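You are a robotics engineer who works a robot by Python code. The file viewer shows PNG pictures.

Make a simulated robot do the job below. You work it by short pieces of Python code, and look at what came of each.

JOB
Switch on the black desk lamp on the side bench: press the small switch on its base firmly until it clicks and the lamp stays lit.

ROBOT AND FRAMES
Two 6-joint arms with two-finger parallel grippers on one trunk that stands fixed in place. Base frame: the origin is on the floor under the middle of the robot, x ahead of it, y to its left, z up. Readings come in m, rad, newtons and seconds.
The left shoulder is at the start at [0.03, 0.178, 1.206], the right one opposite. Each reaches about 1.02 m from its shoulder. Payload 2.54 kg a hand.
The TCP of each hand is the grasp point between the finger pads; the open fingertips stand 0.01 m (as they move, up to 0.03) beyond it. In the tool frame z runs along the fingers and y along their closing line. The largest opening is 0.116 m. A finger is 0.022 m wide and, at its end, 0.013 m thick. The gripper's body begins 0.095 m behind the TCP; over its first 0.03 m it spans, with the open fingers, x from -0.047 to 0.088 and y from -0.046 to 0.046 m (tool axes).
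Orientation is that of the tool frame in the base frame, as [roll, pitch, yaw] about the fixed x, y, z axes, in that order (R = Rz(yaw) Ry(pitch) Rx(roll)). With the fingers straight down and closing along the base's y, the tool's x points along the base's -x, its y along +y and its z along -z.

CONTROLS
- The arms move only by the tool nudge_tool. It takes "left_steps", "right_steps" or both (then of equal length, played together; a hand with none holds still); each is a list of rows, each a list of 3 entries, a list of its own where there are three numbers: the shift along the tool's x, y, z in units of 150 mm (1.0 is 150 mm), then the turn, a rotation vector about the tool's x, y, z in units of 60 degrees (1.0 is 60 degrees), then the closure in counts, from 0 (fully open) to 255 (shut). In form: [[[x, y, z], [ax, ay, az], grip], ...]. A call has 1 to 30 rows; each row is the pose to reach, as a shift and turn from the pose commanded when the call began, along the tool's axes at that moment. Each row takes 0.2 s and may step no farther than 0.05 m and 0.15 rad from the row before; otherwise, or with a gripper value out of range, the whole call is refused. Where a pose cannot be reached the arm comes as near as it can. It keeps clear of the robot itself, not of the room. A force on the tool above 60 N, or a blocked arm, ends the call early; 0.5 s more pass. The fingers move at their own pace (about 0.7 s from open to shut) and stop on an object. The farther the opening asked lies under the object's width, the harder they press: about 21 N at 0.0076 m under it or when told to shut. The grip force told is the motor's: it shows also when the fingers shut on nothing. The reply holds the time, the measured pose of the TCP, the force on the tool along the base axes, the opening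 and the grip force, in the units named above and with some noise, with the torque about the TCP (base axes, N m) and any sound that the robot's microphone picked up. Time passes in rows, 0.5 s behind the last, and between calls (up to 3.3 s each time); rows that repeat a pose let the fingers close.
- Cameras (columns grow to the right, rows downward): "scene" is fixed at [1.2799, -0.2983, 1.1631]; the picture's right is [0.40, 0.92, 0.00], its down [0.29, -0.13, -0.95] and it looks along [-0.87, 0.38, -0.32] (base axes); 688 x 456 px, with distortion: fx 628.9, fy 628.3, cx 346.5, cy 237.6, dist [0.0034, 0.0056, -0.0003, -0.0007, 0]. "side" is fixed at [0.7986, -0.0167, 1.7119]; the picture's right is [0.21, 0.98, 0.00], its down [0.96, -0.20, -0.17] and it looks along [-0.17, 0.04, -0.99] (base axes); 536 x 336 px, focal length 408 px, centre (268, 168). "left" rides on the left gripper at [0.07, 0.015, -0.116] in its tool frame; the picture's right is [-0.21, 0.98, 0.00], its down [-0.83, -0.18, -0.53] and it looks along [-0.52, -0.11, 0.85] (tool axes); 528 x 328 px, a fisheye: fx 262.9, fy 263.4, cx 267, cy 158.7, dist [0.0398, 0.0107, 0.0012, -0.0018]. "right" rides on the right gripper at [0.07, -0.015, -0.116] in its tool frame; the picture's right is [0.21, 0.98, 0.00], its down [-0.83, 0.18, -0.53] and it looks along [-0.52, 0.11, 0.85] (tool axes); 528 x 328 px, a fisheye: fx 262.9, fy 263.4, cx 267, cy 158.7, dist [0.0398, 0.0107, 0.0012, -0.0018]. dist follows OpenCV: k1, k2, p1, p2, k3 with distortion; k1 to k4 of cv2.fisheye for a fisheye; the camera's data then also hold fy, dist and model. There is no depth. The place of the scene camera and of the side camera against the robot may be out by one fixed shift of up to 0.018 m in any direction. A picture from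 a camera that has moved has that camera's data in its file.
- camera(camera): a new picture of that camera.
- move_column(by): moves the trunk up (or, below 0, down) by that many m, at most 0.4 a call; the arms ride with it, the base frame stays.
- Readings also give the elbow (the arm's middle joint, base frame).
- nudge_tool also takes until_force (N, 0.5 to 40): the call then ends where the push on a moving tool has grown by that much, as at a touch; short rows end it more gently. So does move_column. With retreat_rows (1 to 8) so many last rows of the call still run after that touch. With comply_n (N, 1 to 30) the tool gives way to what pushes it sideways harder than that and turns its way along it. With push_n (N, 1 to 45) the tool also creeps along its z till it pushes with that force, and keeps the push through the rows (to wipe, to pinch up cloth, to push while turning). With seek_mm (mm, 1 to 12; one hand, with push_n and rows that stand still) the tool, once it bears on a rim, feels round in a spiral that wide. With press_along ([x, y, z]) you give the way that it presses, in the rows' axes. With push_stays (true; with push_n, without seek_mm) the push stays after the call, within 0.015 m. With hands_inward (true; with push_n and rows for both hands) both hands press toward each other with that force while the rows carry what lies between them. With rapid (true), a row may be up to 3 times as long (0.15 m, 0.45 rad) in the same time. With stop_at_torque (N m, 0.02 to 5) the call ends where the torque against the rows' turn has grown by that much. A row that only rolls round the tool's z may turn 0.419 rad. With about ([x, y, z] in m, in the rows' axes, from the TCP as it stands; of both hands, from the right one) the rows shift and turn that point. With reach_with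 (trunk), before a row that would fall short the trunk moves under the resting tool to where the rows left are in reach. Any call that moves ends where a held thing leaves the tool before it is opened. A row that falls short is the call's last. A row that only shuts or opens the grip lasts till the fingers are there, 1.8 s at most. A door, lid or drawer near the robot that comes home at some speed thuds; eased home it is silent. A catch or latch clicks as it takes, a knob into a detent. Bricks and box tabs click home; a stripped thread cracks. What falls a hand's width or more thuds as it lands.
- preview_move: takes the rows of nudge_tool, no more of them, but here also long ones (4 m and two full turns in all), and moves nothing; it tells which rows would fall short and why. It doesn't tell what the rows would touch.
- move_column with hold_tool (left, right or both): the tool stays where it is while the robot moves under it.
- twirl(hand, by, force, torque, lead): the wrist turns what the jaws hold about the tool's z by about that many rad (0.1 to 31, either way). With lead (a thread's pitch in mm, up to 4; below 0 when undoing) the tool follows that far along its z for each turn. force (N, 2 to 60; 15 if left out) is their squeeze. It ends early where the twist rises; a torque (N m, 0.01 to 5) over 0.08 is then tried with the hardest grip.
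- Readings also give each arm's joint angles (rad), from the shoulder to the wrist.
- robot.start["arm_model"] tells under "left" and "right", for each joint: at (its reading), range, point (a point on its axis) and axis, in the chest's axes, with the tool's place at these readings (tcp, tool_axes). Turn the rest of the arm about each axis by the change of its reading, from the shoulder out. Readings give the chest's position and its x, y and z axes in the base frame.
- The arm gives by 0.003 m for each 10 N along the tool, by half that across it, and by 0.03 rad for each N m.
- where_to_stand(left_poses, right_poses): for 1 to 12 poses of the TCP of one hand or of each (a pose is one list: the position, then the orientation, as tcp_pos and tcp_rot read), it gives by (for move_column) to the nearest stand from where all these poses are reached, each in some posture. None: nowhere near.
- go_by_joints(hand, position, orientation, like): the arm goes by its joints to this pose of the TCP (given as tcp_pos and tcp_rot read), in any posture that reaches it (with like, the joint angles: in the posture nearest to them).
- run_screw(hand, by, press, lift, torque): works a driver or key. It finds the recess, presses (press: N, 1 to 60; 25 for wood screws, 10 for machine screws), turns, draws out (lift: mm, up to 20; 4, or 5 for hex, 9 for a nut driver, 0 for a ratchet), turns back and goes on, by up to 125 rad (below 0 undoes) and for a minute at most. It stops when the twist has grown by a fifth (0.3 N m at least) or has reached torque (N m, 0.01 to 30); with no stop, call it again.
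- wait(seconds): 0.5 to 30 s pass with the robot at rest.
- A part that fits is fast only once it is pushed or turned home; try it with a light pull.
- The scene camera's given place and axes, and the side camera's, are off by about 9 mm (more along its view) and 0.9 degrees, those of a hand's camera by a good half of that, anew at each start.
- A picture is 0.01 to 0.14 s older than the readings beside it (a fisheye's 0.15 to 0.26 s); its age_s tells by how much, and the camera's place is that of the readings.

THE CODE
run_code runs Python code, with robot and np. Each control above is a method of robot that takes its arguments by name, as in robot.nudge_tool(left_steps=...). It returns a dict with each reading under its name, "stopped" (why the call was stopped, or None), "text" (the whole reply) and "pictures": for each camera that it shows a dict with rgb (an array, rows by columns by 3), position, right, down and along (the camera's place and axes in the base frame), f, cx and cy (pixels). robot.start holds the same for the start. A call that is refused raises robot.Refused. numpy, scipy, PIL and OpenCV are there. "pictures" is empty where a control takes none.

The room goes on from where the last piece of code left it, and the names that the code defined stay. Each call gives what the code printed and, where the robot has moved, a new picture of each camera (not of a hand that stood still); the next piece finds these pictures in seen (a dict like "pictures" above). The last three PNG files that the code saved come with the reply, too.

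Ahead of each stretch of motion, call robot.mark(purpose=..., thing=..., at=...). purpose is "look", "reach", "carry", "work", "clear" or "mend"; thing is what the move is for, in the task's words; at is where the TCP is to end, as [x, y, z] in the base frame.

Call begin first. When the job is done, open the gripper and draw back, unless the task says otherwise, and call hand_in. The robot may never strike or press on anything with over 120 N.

Request:
begin()

```text
The code runs in /workdir/runs/start0.
time: 0.0
left_tcp_pos: [0.542, 0.1711, 1.0258]
left_tcp_rot: [3.141, 0.0, 3.14]
left_contact_force: [-0.5, 0.0, -0.4]
left_torque: [-0.02, 0.01, 0.0]
left_width: 0.116
left_grasp_force: 0.1
left_joint angles: [-0.014, 0.539, 0.0, 2.37, 0.0, 1.569, 0.014]
left_elbow: [0.2101, 0.1753, 1.5094]
right_tcp_pos: [0.4686, -0.1776, 1.0838]
right_tcp_rot: [-3.14, -0.001, -3.141]
right_contact_force: [-1.1, 1.2, 0.2]
right_torque: [0.0, 0.0, 0.02]
right_width: 0.1159
right_grasp_force: 0.1
right_joint angles: [0.0, 0.258, 0.0, 2.299, 0.0, 1.569, 0.0]
right_elbow: [0.1208, -0.1761, 1.5487]
trunk travel left (down, up): [-0.254, 0.286]
chest position: [0.0036, 0.0008, 1.204]
chest axes: [[1.0, 0.0002, -0.0028], [-0.0002, 1.0, 0.0], [0.0028, 0.0, 1.0]]
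at 0 s; pictures: scene, right, left, side
```

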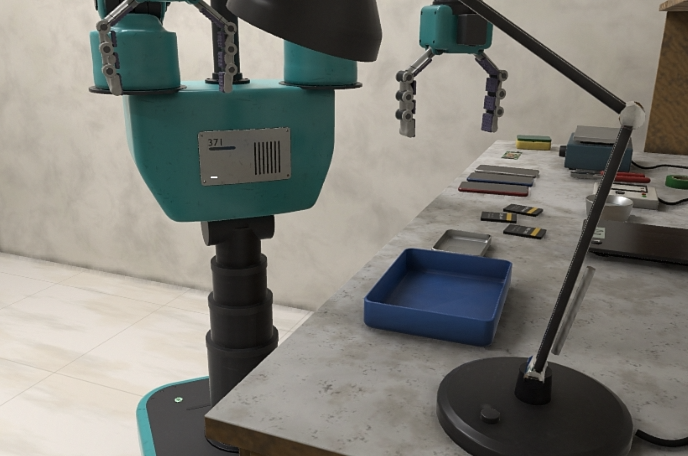

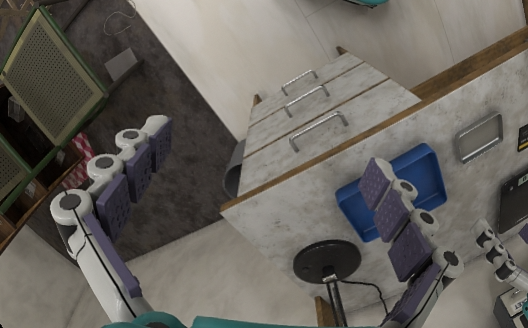

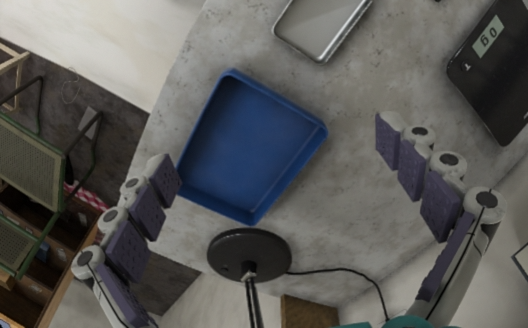

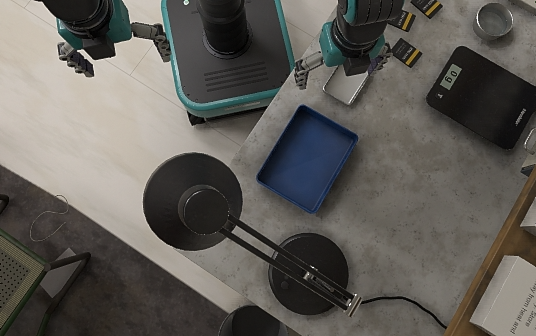

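```python
from PIL import Image
import cv2
S=robot.start
print(S.keys())
for k,p in S['pictures'].items():
    print(k,{a:b for a,b in p.items() if a!='rgb'})
print(S['arm_model'])
def crop(p,box,s,name):
    im=Image.fromarray(np.asarray(p['rgb']).astype(np.uint8)).crop(box)
    im=im.resize((im.width*s,im.height*s),Image.BICUBIC)
    a=np.asarray(im)/255.
    Image.fromarray((a**0.6*255).astype(np.uint8)).save(name)
P=S['pictures']
crop(P['scene'],(420,330,660,456),5,'a.png')
crop(P['side'],(250,220,370,330),8,'b.png')
crop(P['left'],(195,215,305,305),8,'c.png')
```

```text
dict_keys(['stopped', 'text', 'time', 'left_tcp_pos', 'left_tcp_rot', 'left_contact_force', 'left_torque', 'left_width', 'left_grasp_force', 'left_joint angles', 'left_elbow', 'right_tcp_pos', 'right_tcp_rot', 'right_contact_force', 'right_torque', 'right_width', 'right_grasp_force', 'right_joint angles', 'right_elbow', 'trunk travel left (down, up)', 'chest position', 'chest axes', 'pictures', 'arm_model'])
scene {'position': array([ 1.2799, -0.2983,  1.1631]), 'right': array([0.3976, 0.9176, 0.    ]), 'down': array([ 0.2892, -0.1253, -0.949 ]), 'along': array([-0.8708,  0.3773, -0.3152]), 'f': 628.9, 'cx': 346.5, 'cy': 237.6, 'fy': 628.3, 'dist': array([ 0.0034,  0.0056, -0.0003, -0.0007,  0.    ]), 'model': 'radial', 'age_s': 0.029}
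right {'position': array([ 0.3973, -0.1922,  1.2002]), 'right': array([-2.150e-01,  9.766e-01, -2.000e-04]), 'down': array([0.8267, 0.1822, 0.5324]), 'along': array([ 0.52  ,  0.1143, -0.8466]), 'f': 262.9, 'cx': 267.0, 'cy': 158.7, 'fy': 263.4, 'dist': array([ 0.0398,  0.0107,  0.0012, -0.0018]), 'model': 'fisheye', 'age_s': 0.204}
left {'position': array([0.4731, 0.1868, 1.1455]), 'right': array([2.128e-01, 9.771e-01, 3.000e-04]), 'down': array([ 0.8261, -0.1801,  0.534 ]), 'along': array([ 0.5218, -0.1133, -0.8455]), 'f': 262.9, 'cx': 267.0, 'cy': 158.7, 'fy': 263.4, 'dist': array([ 0.0398,  0.0107,  0.0012, -0.0018]), 'model': 'fisheye', 'age_s': 0.199}
side {'position': array([ 0.7986, -0.0167,  1.7119]), 'right': array([0.2051, 0.9787, 0.    ]), 'down': array([ 0.9643, -0.2021, -0.1712]), 'along': array([-0.1676,  0.0351, -0.9852]), 'f': 408.1, 'cx': 268.0, 'cy': 168.0, 'age_s': 0.025}
{'left': {'at': [-0.01344, 0.53913, 0.0, 2.36981, 0.00017, 1.5687, 0.01344], 'range': [[-2.25147, 2.25147], [-0.90757, 1.46608], [0.0, 0.0], [0.48869, 2.9147], [-2.86234, 2.86234], [-2.00713, 2.00713], [-3.00197, 3.00197]], 'point': [[0.0271, 0.1781, -0.1624], [0.0266, 0.1781, 0.0014], [0.0808, 0.1774, 0.0926], [0.2073, 0.1757, 0.3054], [0.4356, 0.1727, 0.0721], [0.5356, 0.1713, 0.0724], [0.5359, 0.1713, 0.0074]], 'axis': [[-0.0028, 0.0, 1.0], [0.0, 0.0, 0.0], [0.0, 0.0, 0.0], [0.0, 0.0, 0.0], [-0.9999, 0.0134, -0.0028], [0.0134, 0.9999, -0.0001], [-0.0048, 0.0002, 1.0]], 'slides': [False, False, False, False, False, False, False], 'tcp': [0.5367, 0.1713, -0.1726], 'tool_axes': [[-1.0, -0.0001, -0.0048], [-0.0001, 1.0, -0.0002], [0.0048, -0.0002, -1.0]]}, 'right': {'at': [-0.00087, 0.25796, 0.0, 2.29808, 0.0, 1.56905, 0.0007], 'range': [[-2.25147, 2.25147], [-0.90757, 1.46608], [0.0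, 0.0], [0.48869, 2.9147], [-2.86234, 2.86234], [-2.00713, 2.00713], [-3.00197, 3.00197]], 'point': [[0.0271, -0.1781, -0.1624], [0.0266, -0.1781, 0.0014], [0.0534, -0.1781, 0.104], [0.1159, -0.178, 0.3435], [0.3603, -0.1778, 0.1272], [0.4603, -0.1777, 0.1275], [0.4606, -0.1777, 0.0625]], 'axis': [[0.0028, 0.0, -1.0], [0.0, 0.0, 0.0], [0.0, 0.0, 0.0], [0.0, 0.0, 0.0], [1.0, 0.0008, 0.0028], [-0.0008, 1.0, -0.0001], [0.0046, -0.0001, -1.0]], 'slides': [False, False, False, False, False, False, False], 'tcp': [0.4614, -0.1778, -0.1175], 'tool_axes': [[-1.0, -0.0002, -0.0046], [-0.0001, 1.0, -0.0001], [0.0046, -0.0001, -1.0]]}}
at 0 s; pictures: a.png, b.png, c.png
```

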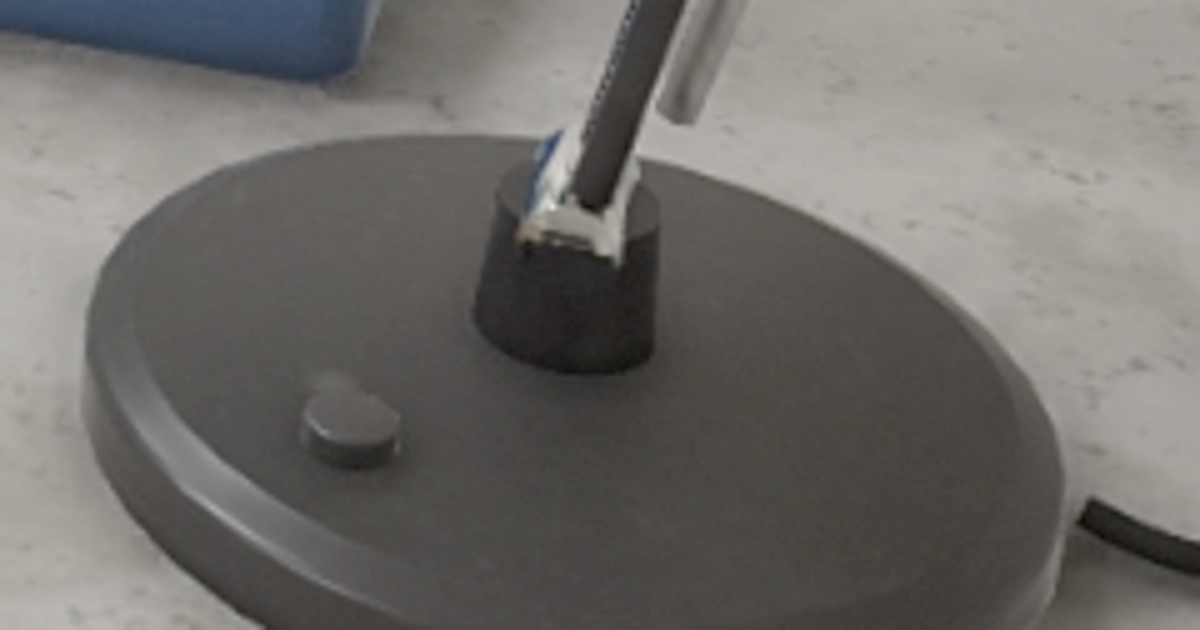

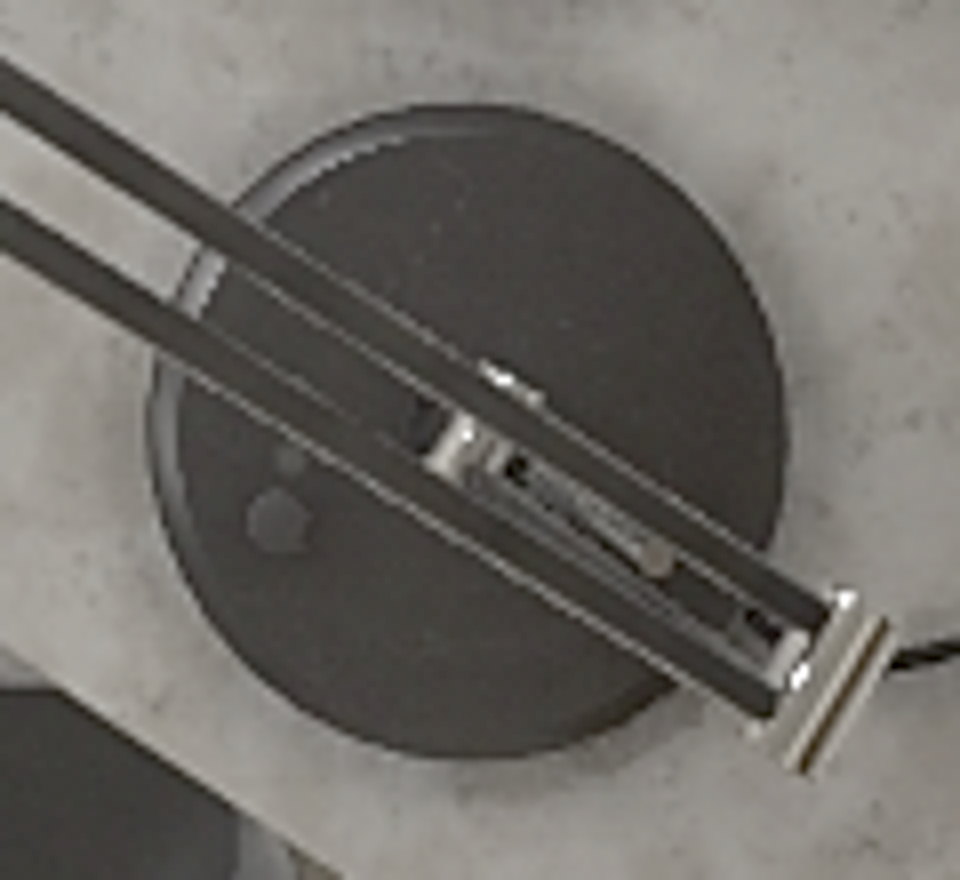

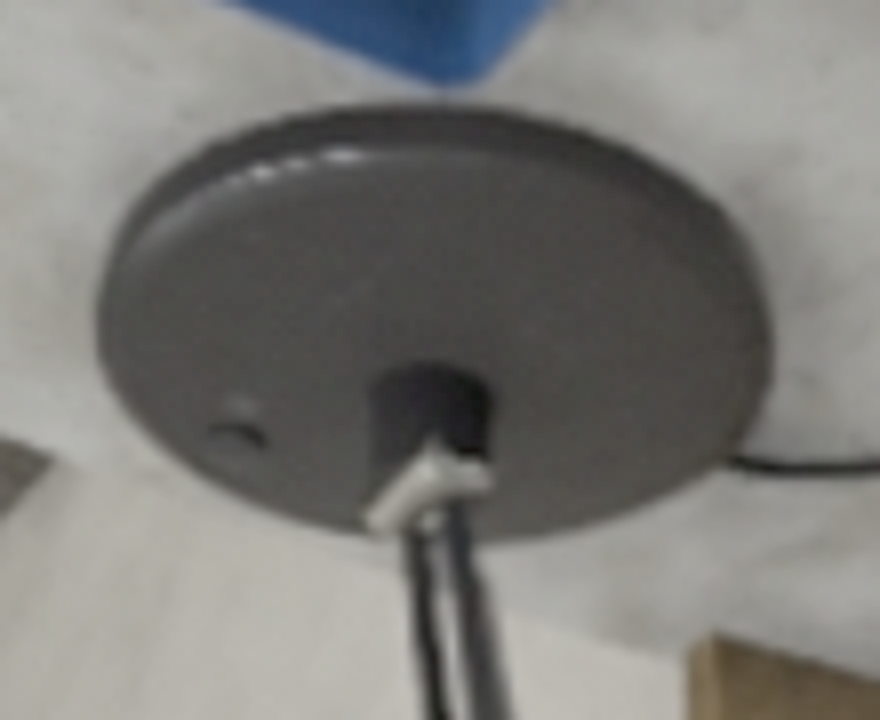

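```python
from scipy.spatial.transform import Rotation as Rot
from scipy.optimize import least_squares
def Kof(p): return np.array([[p['f'],0,p['cx']],[0,p.get('fy',p['f']),p['cy']],[0,0,1.]])
def Rof(p): return np.array([p['right'],p['down'],p['along']]).T
def ray(p,uv):
    K=Kof(p); a=np.array([[uv]],float)
    m=p.get('model')
    if m=='fisheye': n=cv2.fisheye.undistortPoints(a,K,np.array(p['dist'],float))[0,0]
    elif m=='radial': n=cv2.undistortPoints(a,K,np.array(p['dist'],float))[0,0]
    else: n=np.array([(uv[0]-K[0,2])/K[0,0],(uv[1]-K[1,2])/K[1,1]])
    d=Rof(p)@np.array([n[0],n[1],1.]); return np.array(p['position']),d/np.linalg.norm(d)
def proj(p,X):
    X=np.atleast_2d(X); c=(X-p['position'])@np.linalg.inv(Rof(p)).T
    K=Kof(p); m=p.get('model')
    if m=='fisheye': return cv2.fisheye.projectPoints(c[None].astype(float),np.zeros(3),np.zeros(3),K,np.array(p['dist'],float))[0][0]
    return cv2.projectPoints(c.astype(float),np.zeros(3),np.zeros(3),K,np.array(p.get('dist',np.zeros(5)),float))[0][:,0]
def tri(obs):
    A=np.zeros((3,3));b=np.zeros(3);rs=[]
    for p,uv in obs:
        o,d=ray(p,uv);M=np.eye(3)-np.outer(d,d);A+=M;b+=M@o;rs.append((o,M))
    X=np.linalg.solve(A,b)
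    return X.round(4),[round(float(np.linalg.norm(M@(X-o))),4) for o,M in rs]
def onz(p,uv,z):
    o,d=ray(p,uv); return o+d*(z-o[2])/d[2]
sw={'scene':(420+352/5-.5,330+415/5-.5),'side':(250+278/8-.5,220+520/8-.5),'left':(195+237/8-.5,215+443/8-.5)}
print(tri([(P[k],v) for k,v in sw.items()]))
print(tri([(P[k],sw[k]) for k in ['scene','side']]))
print(tri([(P[k],sw[k]) for k in ['scene','left']]))
print(tri([(P[k],sw[k]) for k in ['side','left']]))
print('elbow',tri([(P['scene'],(632,115)),(P['side'],(352,313))]))
crop(P['right'],(280,225,380,325),8,'a.png')
crop(P['scene'],(200,0,688,200),3,'b.png')
crop(P['side'],(120,130,380,336),4,'c.png')
```

```text
(array([0.8971, 0.0022, 0.8453]), [0.0016, 0.0053, 0.0042])
(array([ 8.973e-01, -5.000e-04,  8.474e-01]), [0.0031, 0.0031])
(array([0.8964, 0.0056, 0.8452]), [0.0012, 0.0012])
(array([0.8979, 0.0012, 0.8431]), [0.0046, 0.0046])
elbow (array([0.9281, 0.082 , 1.1013]), [0.0036, 0.0036])
at 0 s; pictures: a.png, b.png, c.png
```

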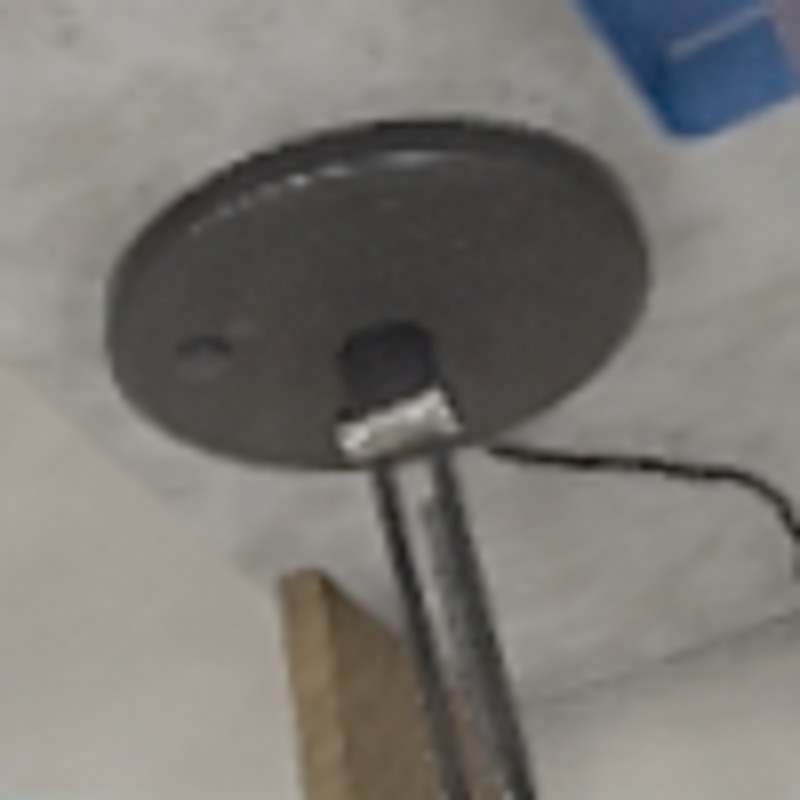

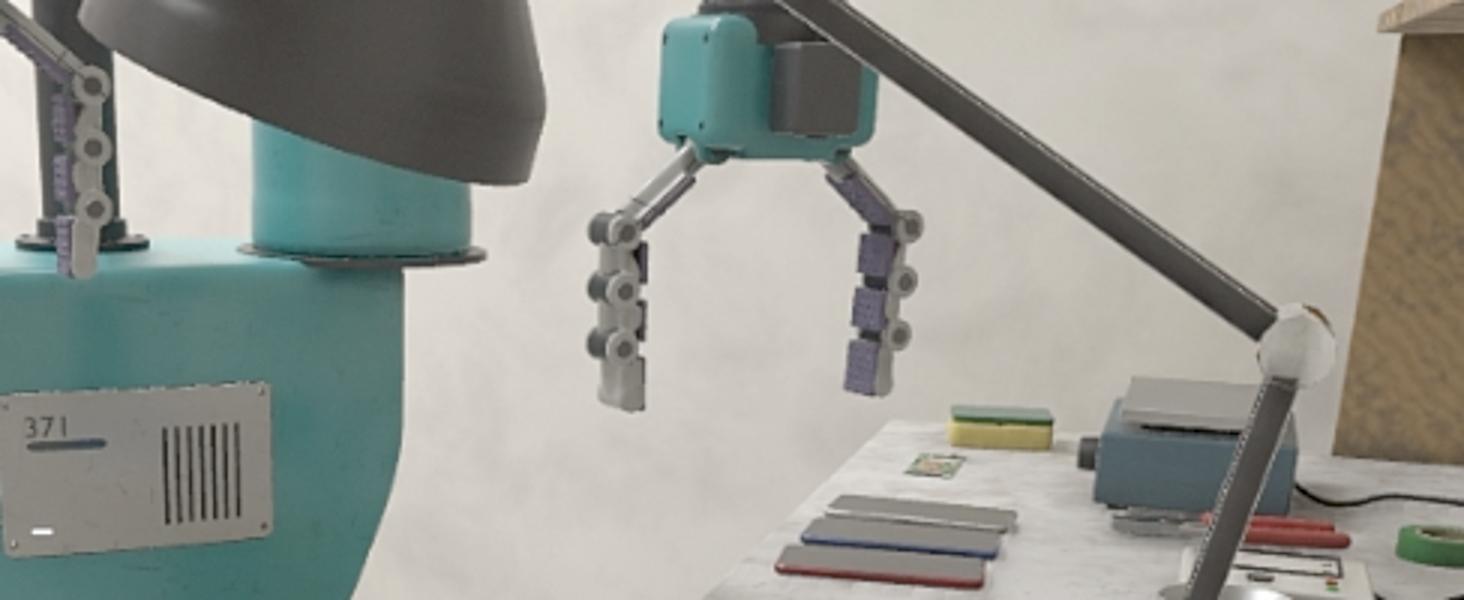

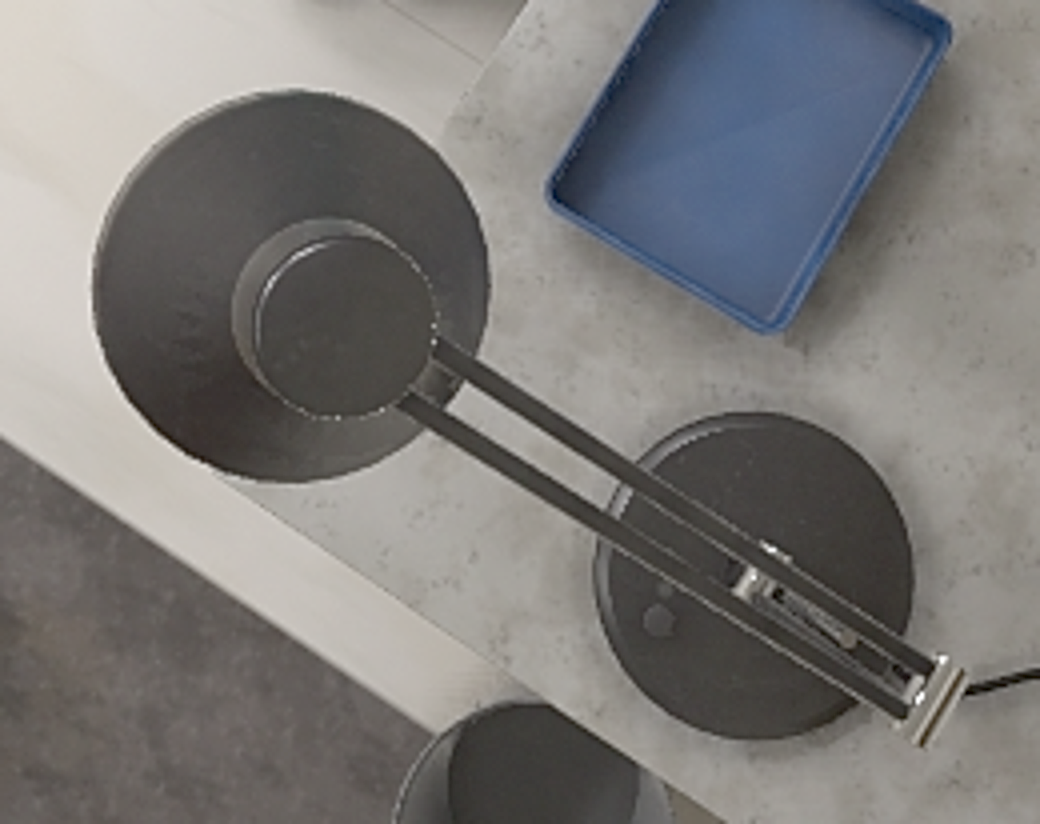

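```python
sw['right']=(280+205/8-.5,225+362/8-.5)
print(tri([(P[k],v) for k,v in sw.items()]))
print('post top',tri([(P['scene'],(535,371)),(P['left'],(195+432/8,215+470/8)),(P['right'],(280+393/8,225+410/8))]))
print('elbow',tri([(P['scene'],(631,114)),(P['side'],(354,304))]))
print('tray corner',tri([(P['scene'],(494,322)),(P['side'],(312,212)),(P['left'],(252,224))]))
print('tray corner2',tri([(P['scene'],(365,300)),(P['side'],(257,179))]))
print('table corner',onz(P['scene'],(205,417),0.818), 'cable',tri([(P['scene'],(637,432)),(P['left'],(286,272))]))
# shade rim fit
side_pts=[(120+x/4,130+y/4) for x,y in [(93,290),(290,88),(490,285),(290,483),(150,148),(432,146),(150,425)]]
scene_pts=[(200+x/3,y/3) for x,y in [(82,22),(200,92),(300,138),(400,170),(525,182)]]
def circ(x,n=720):
    c=x[:3];r=x[3];nn=np.array([x[4],x[5],1.]);nn/=np.linalg.norm(nn)
    a=np.cross(nn,[1,0,0]);a/=np.linalg.norm(a);b=np.cross(nn,a);t=np.linspace(0,2*np.pi,n)[:,None]
    return c+r*(np.cos(t)*a+np.sin(t)*b)
def res(x):
    C=circ(x);out=[]
    for k,pts in(('side',side_pts),('scene',scene_pts)):
        uv=proj(P[k],C)
        out+=[np.min(np.linalg.norm(uv-q,axis=1)) for q in pts]
    return out
r=least_squares(res,[0.74,-0.1,1.19,0.065,0.2,0.2],diff_step=1e-2);print(r.x,np.round(r.fun,1));RIM=circ(r.x,90);print(RIM[RIM[:,2].argmin()])
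SW=np.array([0.897,0.003,0.845])
def Rtool(tilt,yaw,roll=0):
    return Rot.from_euler('z',yaw,degrees=True)*Rot.from_euler('y',-tilt,degrees=True)*Rot.from_matrix(np.diag([-1.,1,-1]))*Rot.from_euler('z',roll,degrees=True)
def row(p0,R0,p,R,g):
    return [(R0.inv().apply(np.array(p)-p0)/0.15).tolist(),((R0.inv()*R).as_rotvec()/np.radians(60)).tolist(),int(g)]
for hand in ['right','left']:
    p0=np.array(S[hand+'_tcp_pos']);R0=Rot.from_euler('xyz',S[hand+'_tcp_rot'])
    for tilt,yaw in [(30,12),(35,15),(40,20),(45,20)]:
        R=Rtool(tilt,yaw);p=SW-R.apply([0.011,0,0.02])
        o=robot.preview_move(**{hand+'_steps':[row(p0,R0,p+[0,0,.03],R,255),row(p0,R0,p-[0,0,.01],R,255)]})
        print(hand,tilt,yaw,p.round(3),R.apply([0,0,1]).round(2),o['text'])
crop(P['side'],(30,0,430,130),3,'a.png')
```

```text
(array([0.8959, 0.0042, 0.846 ]), [0.0008, 0.0072, 0.0027, 0.0049])
post top (array([0.8845, 0.0619, 0.8676]), [0.0016, 0.0013, 0.0006])
elbow (array([0.9182, 0.0892, 1.1002]), [0.0053, 0.0053])
tray corner (array([0.7666, 0.0943, 0.8555]), [0.0063, 0.0101, 0.0044])
tray corner2 (array([ 0.673 , -0.013 ,  0.8641]), [0.001, 0.001])
table corner [ 0.76307563 -0.21861592  0.818     ] cable (array([0.9517, 0.1224, 0.829 ]), [0.0017, 0.0017])
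[ 0.7292147  -0.10174757  1.15944744  0.06770474  0.26612661  0.29854881] [0.6 0.8 1.8 0.2 0.7 2.4 0.1 0.3 1.2 0.  0.7 1. ]
[ 0.77177787 -0.05548386  1.13430827]
right 30 12 [0.897 0.003 0.868] [ 0.49  0.1  -0.87] right hand would fall short: row 1, 2 (row 1: joint 2 at its end (1 is at the shoulder); short by 0.012 m and 0.017 rad; the last pose is in reach with the trunk moved by -0.1 m; with reach_with the robot looks for a place from which the rows are in reach)
right 35 15 [0.895 0.002 0.868] [ 0.55  0.15 -0.82] right hand would fall short: row 2 (row 2: joint 2 at its end (1 is at the shoulder); short by 0.031 m and 0.0 rad; the last pose is in reach with the trunk moved by -0.05 m; with reach_with the robot looks for a place from which the rows are in reach)
right 40 20 [0.893 0.001 0.867] [ 0.6   0.22 -0.77] right hand would fall short: row 2 (row 2: joint 2 at its end (1 is at the shoulder); short by 0.017 m and 0.0 rad; the last pose is in reach with the trunk moved by -0.15 m; with reach_with the robot looks for a place from which the rows are in reach)
right 45 20 [0.891 0.001 0.867] [ 0.66  0.24 -0.71] right hand would fall short: row 2 (row 2: joint 2 at its end (1 is at the shoulder); short by 0.009 m and 0.0 rad; the last pose is in reach with the trunk moved by -0.05 m; with reach_with the robot looks for a place from which the rows are in reach)
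left 30 12 [0.897 0.003 0.868] [ 0.49  0.1  -0.87] left hand would fall short: row 1, 2 (row 1: joint 2 at its end (1 is at the shoulder); short by 0.024 m and 0.035 rad; the last pose is in reach with the trunk moved by -0.15 m; with reach_with the robot looks for a place from which the rows are in reach)
left 35 15 [0.895 0.002 0.868] [ 0.55  0.15 -0.82] left hand would fall short: row 1, 2 (row 1: joint 2 at its end (1 is at the shoulder); short by 0.014 m and 0.017 rad; the last pose is in reach with the trunk moved by -0.1 m; with reach_with the robot looks for a place from which the rows are in reach)
left 40 20 [0.893 0.001 0.867] [ 0.6   0.22 -0.77] left hand would fall short: row 1, 2 (row 1: joint 2 at its end (1 is at the shoulder); short by 0.012 m and 0.017 rad; the last pose is in reach with the trunk moved by -0.1 m; with reach_with the robot looks for a place from which the rows are in reach)
left 45 20 [0.891 0.001 0.867] [ 0.66  0.24 -0.71] left hand would fall short: row 1, 2 (row 1: joint 2 at its end (1 is at the shoulder); short by 0.007 m and 0.017 rad; the last pose is in reach with the trunk moved by -0.05 m; with reach_with the robot looks for a place from which the rows are in reach)
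at 0 s; pictures: scene, side, a.png
```

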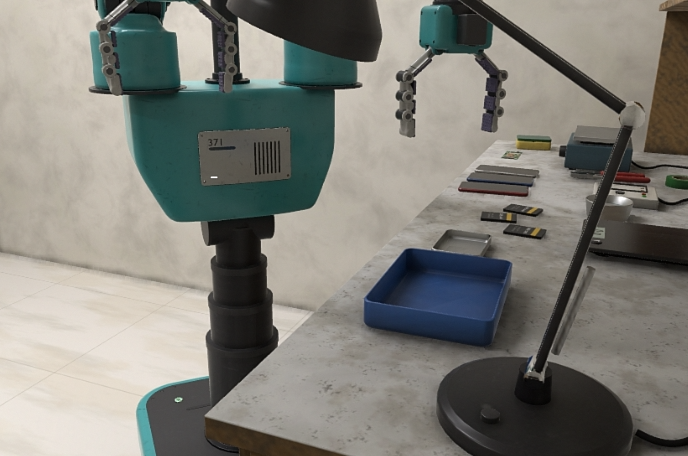

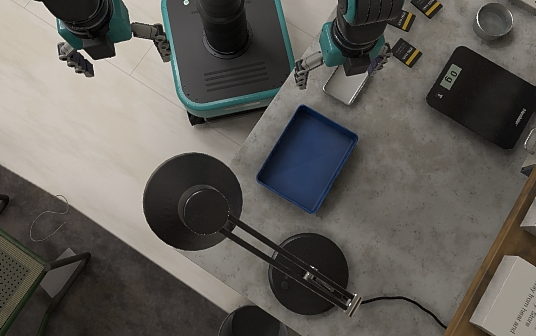

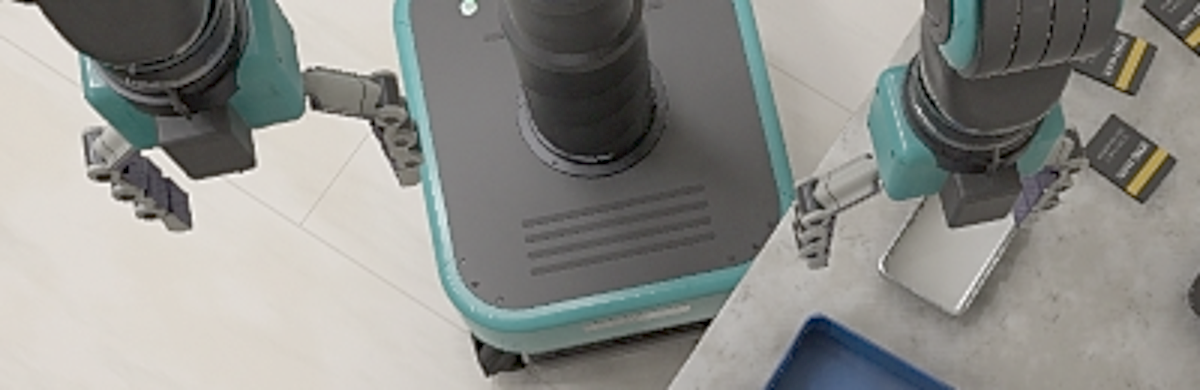

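```python
SW=np.array([0.896,0.005,0.846])
post=np.array([0.8845,0.062,0.868]);elb=np.array([0.918,0.092,1.10]);head=np.array([0.775,-0.055,1.23])
lat=np.array([0.72,-0.69,0])
t=np.linspace(0,1,40)[:,None]
LOW=np.vstack([post+(elb-post)*t+s*lat for s in(-.016,0,.016)])
UP=np.vstack([elb+(head-elb)*t+s*lat for s in(-.016,0,.016)])
tc=[np.array([0.673,-0.013,0.862]),np.array([0.767,0.094,0.862]),onz(P['side'],(358,136),.862),onz(P['side'],(302,105),.862)]
TRAY=np.vstack([tc[i]+(tc[(i+1)%4]-tc[i])*t for i in range(4)])
def dbox(X,p,R,lo,hi):
    L=R.inv().apply(X-p);return np.linalg.norm(np.maximum(0,np.maximum(np.array(lo)-L,L-np.array(hi))),axis=1).min()
def dseg(X,a,b):
    u=np.clip((X-a)@(b-a)/((b-a)@(b-a)),0,1)[:,None];return np.linalg.norm(X-a-u*(b-a),axis=1).min()
def clear(hand,p,R):
    w=p-R.apply([0,0,.245]);sh=np.array([.03,.178 if hand=='left' else -.178,w[2]]);u=(w-sh)/np.linalg.norm(w-sh)
    out={}
    for n,X in dict(shade=RIM,low=LOW,up=UP,tray=TRAY).items():
        out[n]=round(min(dbox(X,p,R,[-.014,-.025,-.095],[.014,.025,.03]),dbox(X,p,R,[-.047,-.046,-.16],[.03,.046,-.095]),dbox(X,p,R,[0,-.04,-.15],[.09,.04,-.095]),dseg(X,p-R.apply([0,0,.15]),w)-.042,dseg(X,w,w-.1*u)-.045),3)
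    return out,round(np.linalg.norm(w-sh),3)
for hand,ys in(('left',(-15,-10,-5,0)),('right',(5,12))):
  for tilt in(35,40,45):
    for yaw in ys:
        R=Rtool(tilt,yaw);p=SW-R.apply([0.010,0,0.027])
        print(hand,tilt,yaw,clear(hand,p,R),clear(hand,p+[-.01,0,.03],R)[0])
```

```text
left 35 -15 ({'shade': np.float64(0.059), 'low': np.float64(0.019), 'up': np.float64(0.077), 'tray': np.float64(0.041)}, np.float64(0.736)) {'shade': np.float64(0.043), 'low': np.float64(0.022), 'up': np.float64(0.065), 'tray': np.float64(0.069)}
left 35 -10 ({'shade': np.float64(0.049), 'low': np.float64(0.02), 'up': np.float64(0.079), 'tray': np.float64(0.043)}, np.float64(0.735)) {'shade': np.float64(0.032), 'low': np.float64(0.022), 'up': np.float64(0.065), 'tray': np.float64(0.069)}
left 35 -5 ({'shade': np.float64(0.04), 'low': np.float64(0.021), 'up': np.float64(0.08), 'tray': np.float64(0.044)}, np.float64(0.736)) {'shade': np.float64(0.02), 'low': np.float64(0.023), 'up': np.float64(0.065), 'tray': np.float64(0.07)}
left 35 0 ({'shade': np.float64(0.032), 'low': np.float64(0.021), 'up': np.float64(0.082), 'tray': np.float64(0.047)}, np.float64(0.739)) {'shade': np.float64(0.01), 'low': np.float64(0.022), 'up': np.float64(0.065), 'tray': np.float64(0.071)}
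left 40 -15 ({'shade': np.float64(0.071), 'low': np.float64(0.019), 'up': np.float64(0.101), 'tray': np.float64(0.029)}, np.float64(0.716)) {'shade': np.float64(0.053), 'low': np.float64(0.022), 'up': np.float64(0.089), 'tray': np.float64(0.056)}
left 40 -10 ({'shade': np.float64(0.061), 'low': np.float64(0.02), 'up': np.float64(0.102), 'tray': np.float64(0.03)}, np.float64(0.716)) {'shade': np.float64(0.042), 'low': np.float64(0.022), 'up': np.float64(0.089), 'tray': np.float64(0.057)}
left 40 -5 ({'shade': np.float64(0.052), 'low': np.float64(0.021), 'up': np.float64(0.103), 'tray': np.float64(0.032)}, np.float64(0.717)) {'shade': np.float64(0.031), 'low': np.float64(0.023), 'up': np.float64(0.088), 'tray': np.float64(0.057)}
left 40 0 ({'shade': np.float64(0.044), 'low': np.float64(0.021), 'up': np.float64(0.104), 'tray': np.float64(0.036)}, np.float64(0.72)) {'shade': np.float64(0.021), 'low': np.float64(0.022), 'up': np.float64(0.088), 'tray': np.float64(0.058)}
left 45 -15 ({'shade': np.float64(0.086), 'low': np.float64(0.019), 'up': np.float64(0.12), 'tray': np.float64(0.017)}, np.float64(0.698)) {'shade': np.float64(0.068), 'low': np.float64(0.022), 'up': np.float64(0.104), 'tray': np.float64(0.044)}
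left 45 -10 ({'shade': np.float64(0.076), 'low': np.float64(0.02), 'up': np.float64(0.125), 'tray': np.float64(0.019)}, np.float64(0.698)) {'shade': np.float64(0.056), 'low': np.float64(0.022), 'up': np.float64(0.107), 'tray': np.float64(0.044)}
left 45 -5 ({'shade': np.float64(0.067), 'low': np.float64(0.021), 'up': np.float64(0.127), 'tray': np.float64(0.022)}, np.float64(0.699)) {'shade': np.float64(0.046), 'low': np.float64(0.023), 'up': np.float64(0.111), 'tray': np.float64(0.045)}
left 45 0 ({'shade': np.float64(0.06), 'low': np.float64(0.021), 'up': np.float64(0.128), 'tray': np.float64(0.026)}, np.float64(0.702)) {'shade': np.float64(0.036), 'low': np.float64(0.023), 'up': np.float64(0.112), 'tray': np.float64(0.046)}
right 35 5 ({'shade': np.float64(0.024), 'low': np.float64(0.021), 'up': np.float64(0.083), 'tray': np.float64(0.05)}, np.float64(0.739)) {'shade': np.float64(-0.001), 'low': np.float64(0.021), 'up': np.float64(0.065), 'tray': np.float64(0.073)}
right 35 12 ({'shade': np.float64(0.018), 'low': np.float64(0.02), 'up': np.float64(0.086), 'tray': np.float64(0.057)}, np.float64(0.737)) {'shade': np.float64(-0.01), 'low': np.float64(0.02), 'up': np.float64(0.066), 'tray': np.float64(0.077)}
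right 40 5 ({'shade': np.float64(0.038), 'low': np.float64(0.021), 'up': np.float64(0.105), 'tray': np.float64(0.04)}, np.float64(0.719)) {'shade': np.float64(0.012), 'low': np.float64(0.022), 'up': np.float64(0.088), 'tray': np.float64(0.06)}
right 40 12 ({'shade': np.float64(0.033), 'low': np.float64(0.02), 'up': np.float64(0.107), 'tray': np.float64(0.048)}, np.float64(0.718)) {'shade': np.float64(0.005), 'low': np.float64(0.02), 'up': np.float64(0.088), 'tray': np.float64(0.065)}
right 45 5 ({'shade': np.float64(0.055), 'low': np.float64(0.021), 'up': np.float64(0.129), 'tray': np.float64(0.031)}, np.float64(0.702)) {'shade': np.float64(0.029), 'low': np.float64(0.022), 'up': np.float64(0.111), 'tray': np.float64(0.048)}
right 45 12 ({'shade': np.float64(0.051), 'low': np.float64(0.02), 'up': np.float64(0.13), 'tray': np.float64(0.04)}, np.float64(0.7)) {'shade': np.float64(0.024), 'low': np.float64(0.02), 'up': np.float64(0.111), 'tray': np.float64(0.053)}
at 0 s; pictures: none, as the robot has not moved
```

```python
for uv in [(205,417),(315,311),(497,141)]: print(onz(P['scene'],uv,0.82))
for uv in [(231,162),(293,70)]: print(onz(P['side'],uv,0.82))
a=onz(P['scene'],(205,417),.82)[:2];b=onz(P['scene'],(497,141),.82)[:2];u=(b-a)/np.linalg.norm(b-a)
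for q in [(0.11,0.25),(0.03,0.26)]:
    d=np.array(q)-a;print(u[0]*d[1]-u[1]*d[0])
RG=Rtool(41,-10);pg=SW-RG.apply([0.010,0,0.027]);print(pg)
print(robot.where_to_stand(left_poses=[list(pg+d)+list(RG.as_euler('xyz')) for d in (np.array([0.01,0,-.025]),np.array([-.05,0,.03]))])['text'])
```

```text
[ 0.76607084 -0.21907772  0.82      ]
[ 0.58983682 -0.04325608  0.82      ]
[-0.3818216   0.95025613  0.82      ]
[ 0.61673837 -0.06268132  0.82      ]
[0.43337096 0.11894905 0.82      ]
0.13957985720832705
0.18966404830393252
[0.88598795 0.00676539 0.87293775]
by: -0.1
at 0 s; pictures: scene, side
```

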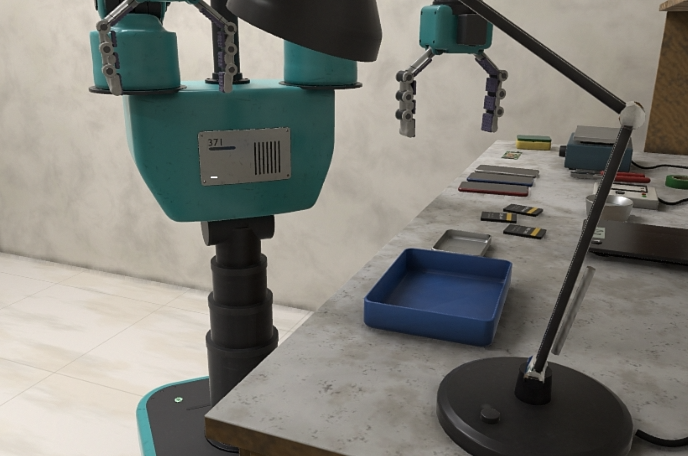

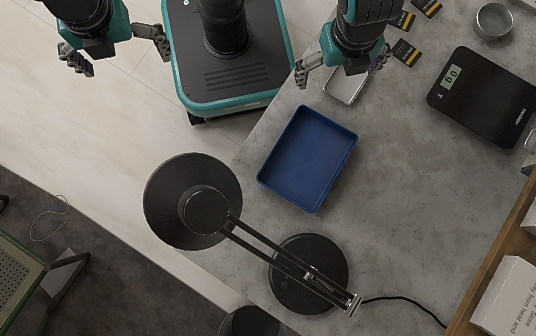

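```python
from scipy.spatial.transform import Slerp
pre=np.array([0.835,0.012,0.900])
robot.mark(purpose='reach',thing="switch on the desk lamp's base",at=pre.tolist())
o=robot.move_column(by=-0.09);print(o['text'])
p0=np.array(o['left_tcp_pos']);R0=Rot.from_euler('xyz',o['left_tcp_rot'])
sl=Slerp([0,1],Rot.concatenate([R0,RG]))
N=16;rows=[]
c1=np.array([0.64,0.10,p0[2]]);c2=np.array([0.75,0.028,0.935])
for i in range(1,N+1):
    s=i/N;s=s*s*(3-2*s)
    p=(1-s)**3*p0+3*(1-s)**2*s*c1+3*(1-s)*s*s*c2+s**3*pre
    a=min(1,i/(N-3));a=a*a*(3-2*a);R=sl(a)
    rows.append(row(p0,R0,p,R,min(255,255*i/7)));print(p.round(3),{k:float(v) for k,v in clear('left',p,R)[0].items()})
print(robot.preview_move(left_steps=rows)['text'])
```

```text
time: 1.8
left_tcp_pos: [0.5415, 0.1719, 0.9382]
left_tcp_rot: [3.141, -0.001, 3.14]
left_contact_force: [0.4, 0.5, -0.6]
left_torque: [0.03, -0.02, 0.01]
left_width: 0.116
left_grasp_force: 0.0
left_joint angles: [-0.014, 0.538, 0.0, 2.367, 0.0, 1.569, 0.014]
left_elbow: [0.214, 0.1767, 1.4193]
right_tcp_pos: [0.4672, -0.1771, 0.9931]
right_tcp_rot: [-3.14, -0.001, -3.141]
right_contact_force: [0.1, 0.2, -0.6]
right_torque: [0.01, 0.0, -0.01]
right_width: 0.1159
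right_grasp_force: 0.0
right_joint angles: [-0.002, 0.258, 0.0, 2.295, 0.0, 1.571, 0.0]
right_elbow: [0.1195, -0.1775, 1.4616]
trunk travel left (down, up): [-0.164, 0.376]
chest position: [0.0015, -0.0001, 1.1135]
chest axes: [[1.0, 0.0, -0.0027], [0.0, 1.0, 0.0], [0.0027, 0.0, 1.0]]
[0.545 0.169 0.938] {'shade': 0.204, 'low': 0.305, 'up': 0.265, 'tray': 0.046}
[0.554 0.163 0.938] {'shade': 0.197, 'low': 0.299, 'up': 0.259, 'tray': 0.046}
[0.569 0.152 0.938] {'shade': 0.185, 'low': 0.289, 'up': 0.249, 'tray': 0.045}
[0.588 0.138 0.938] {'shade': 0.17, 'low': 0.273, 'up': 0.236, 'tray': 0.044}
[0.611 0.123 0.937] {'shade': 0.152, 'low': 0.247, 'up': 0.221, 'tray': 0.053}
[0.637 0.105 0.936] {'shade': 0.134, 'low': 0.219, 'up': 0.206, 'tray': 0.059}
[0.665 0.088 0.935] {'shade': 0.116, 'low': 0.188, 'up': 0.192, 'tray': 0.062}
[0.693 0.071 0.932] {'shade': 0.1, 'low': 0.156, 'up': 0.179, 'tray': 0.045}
[0.721 0.056 0.929] {'shade': 0.088, 'low': 0.126, 'up': 0.169, 'tray': 0.034}
[0.748 0.042 0.925] {'shade': 0.08, 'low': 0.099, 'up': 0.161, 'tray': 0.032}
[0.772 0.031 0.92 ] {'shade': 0.078, 'low': 0.076, 'up': 0.153, 'tray': 0.046}
[0.793 0.023 0.914] {'shade': 0.076, 'low': 0.06, 'up': 0.146, 'tray': 0.061}
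[0.811 0.018 0.909] {'shade': 0.069, 'low': 0.05, 'up': 0.138, 'tray': 0.06}
[0.824 0.014 0.904] {'shade': 0.063, 'low': 0.042, 'up': 0.131, 'tray': 0.055}
[0.832 0.013 0.901] {'shade': 0.06, 'low': 0.038, 'up': 0.127, 'tray': 0.052}
[0.835 0.012 0.9  ] {'shade': 0.059, 'low': 0.036, 'up': 0.125, 'tray': 0.051}
every row is in reach
at 2 s; pictures: scene, right, left, side
```

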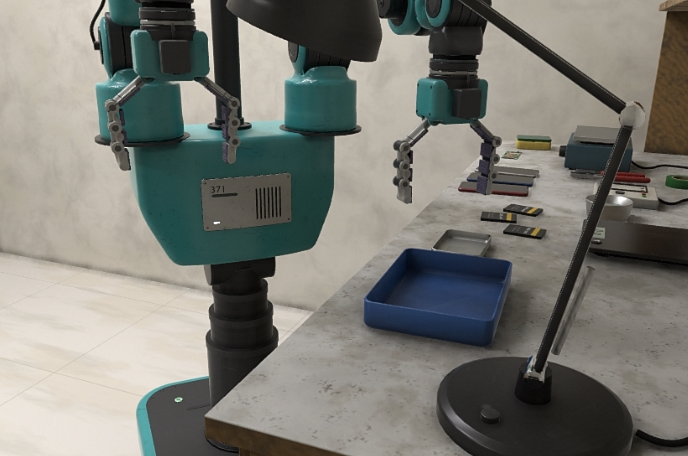

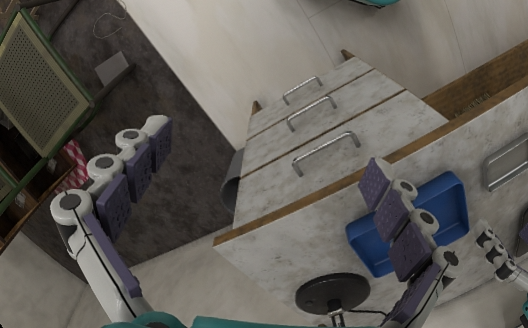

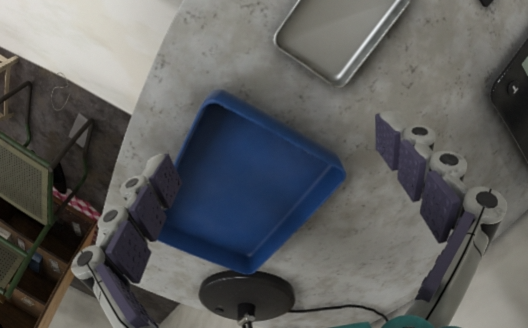

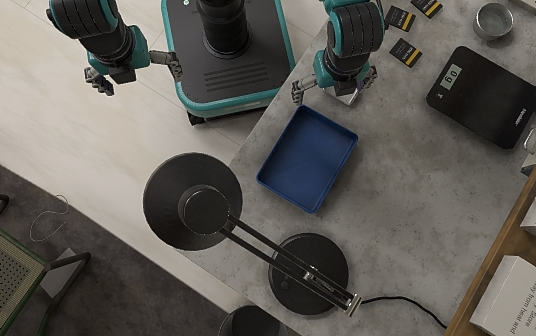

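```python
P1=dict(seen)
robot.mark(purpose='reach',thing="switch on the desk lamp's base",at=pre.tolist())
o=robot.nudge_tool(left_steps=rows);print(o['text'])
```

```text
time: 6.0
left_tcp_pos: [0.8356, 0.012, 0.9006]
left_tcp_rot: [-3.141, 0.715, 2.972]
left_contact_force: [-0.3, -0.4, 0.6]
left_torque: [-0.02, 0.03, 0.0]
left_width: 0.0
left_grasp_force: 16.0
left_joint angles: [-0.213, 1.038, 0.0, 2.251, -0.037, 0.853, 0.056]
left_elbow: [0.3287, 0.1141, 1.2958]
right_tcp_pos: [0.468, -0.177, 0.9932]
right_tcp_rot: [-3.14, -0.001, -3.141]
right_contact_force: [0.1, 0.2, -0.3]
right_torque: [0.0, 0.0, 0.01]
right_width: 0.1159
right_grasp_force: 0.0
right_joint angles: [0.0, 0.257, 0.0, 2.297, 0.0, 1.569, 0.0]
right_elbow: [0.1195, -0.1775, 1.4616]
left joints allow a turn about the tool's z of: [2.967, -2.967]
trunk travel left (down, up): [-0.164, 0.376]
chest position: [0.0032, 0.0006, 1.1138]
chest axes: [[1.0, 0.0, -0.0033], [0.0, 1.0, 0.0005], [0.0033, -0.0005, 1.0]]
at 6 s; pictures: scene, left, side
```

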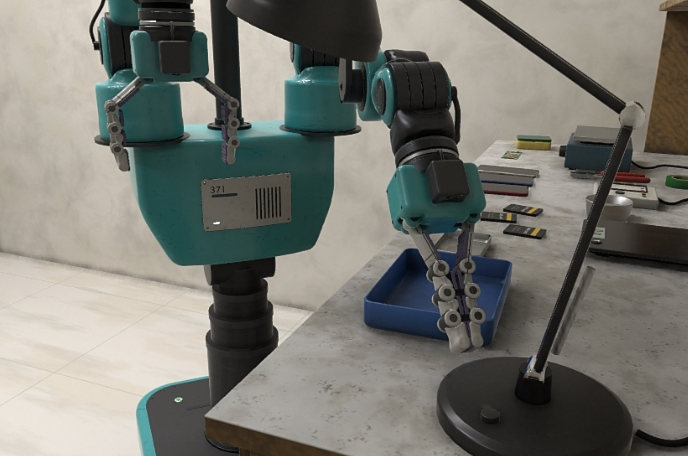

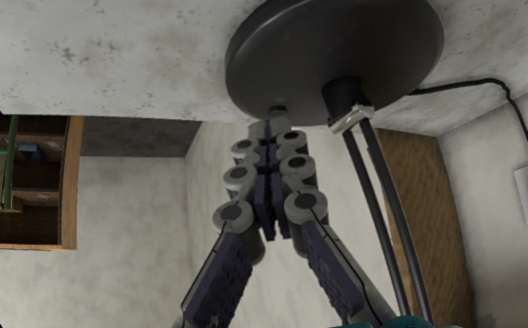

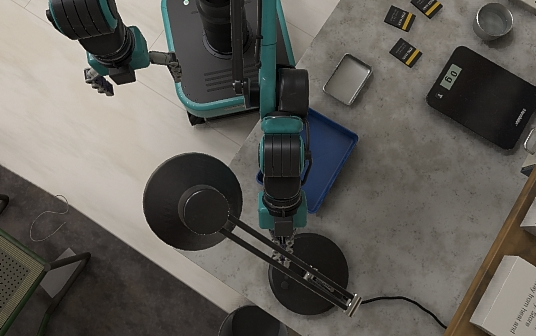

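```python
P2=dict(seen);o2=o
crop(P2['scene'],(425,300,545,440),8,'a.png')
crop(P2['left'],(235,85,315,165),12,'b.png')
crop(P2['side'],(210,60,330,300),4,'c.png')
p2=np.array(o['left_tcp_pos']);R2=Rot.from_euler('xyz',o['left_tcp_rot'])
for k in('scene','left','side'):
    print(k,'sw',proj(P2[k],SW).round(1))
    for z in(0,0.01,0.02,0.03): print(z,proj(P2[k],p2+R2.apply([[-.011,0,z],[.011,0,z]])).round(1).tolist())
```

```text
scene sw [[490.5 411.5]]
0 [[466.5, 321.9], [458.3, 328.2]]
0.01 [[468.9, 332.5], [460.6, 338.5]]
0.02 [[471.4, 343.3], [463.0, 348.9]]
0.03 [[473.9, 354.1], [465.4, 359.4]]
left sw [[273.6 112. ]]
0 [[271.2, 171.8], [262.0, 136.4]]
0.01 [[270.9, 161.8], [262.3, 127.7]]
0.02 [[270.7, 152.8], [262.6, 120.1]]
0.03 [[270.5, 144.7], [262.8, 113.4]]
side sw [[288.1 283.9]]
0 [[286.7, 259.3], [286.0, 250.3]]
0.01 [[286.7, 262.6], [286.0, 253.6]]
0.02 [[286.7, 265.8], [286.0, 256.8]]
0.03 [[286.6, 268.9], [285.9, 259.9]]
at 6 s; pictures: a.png, b.png, c.png
```

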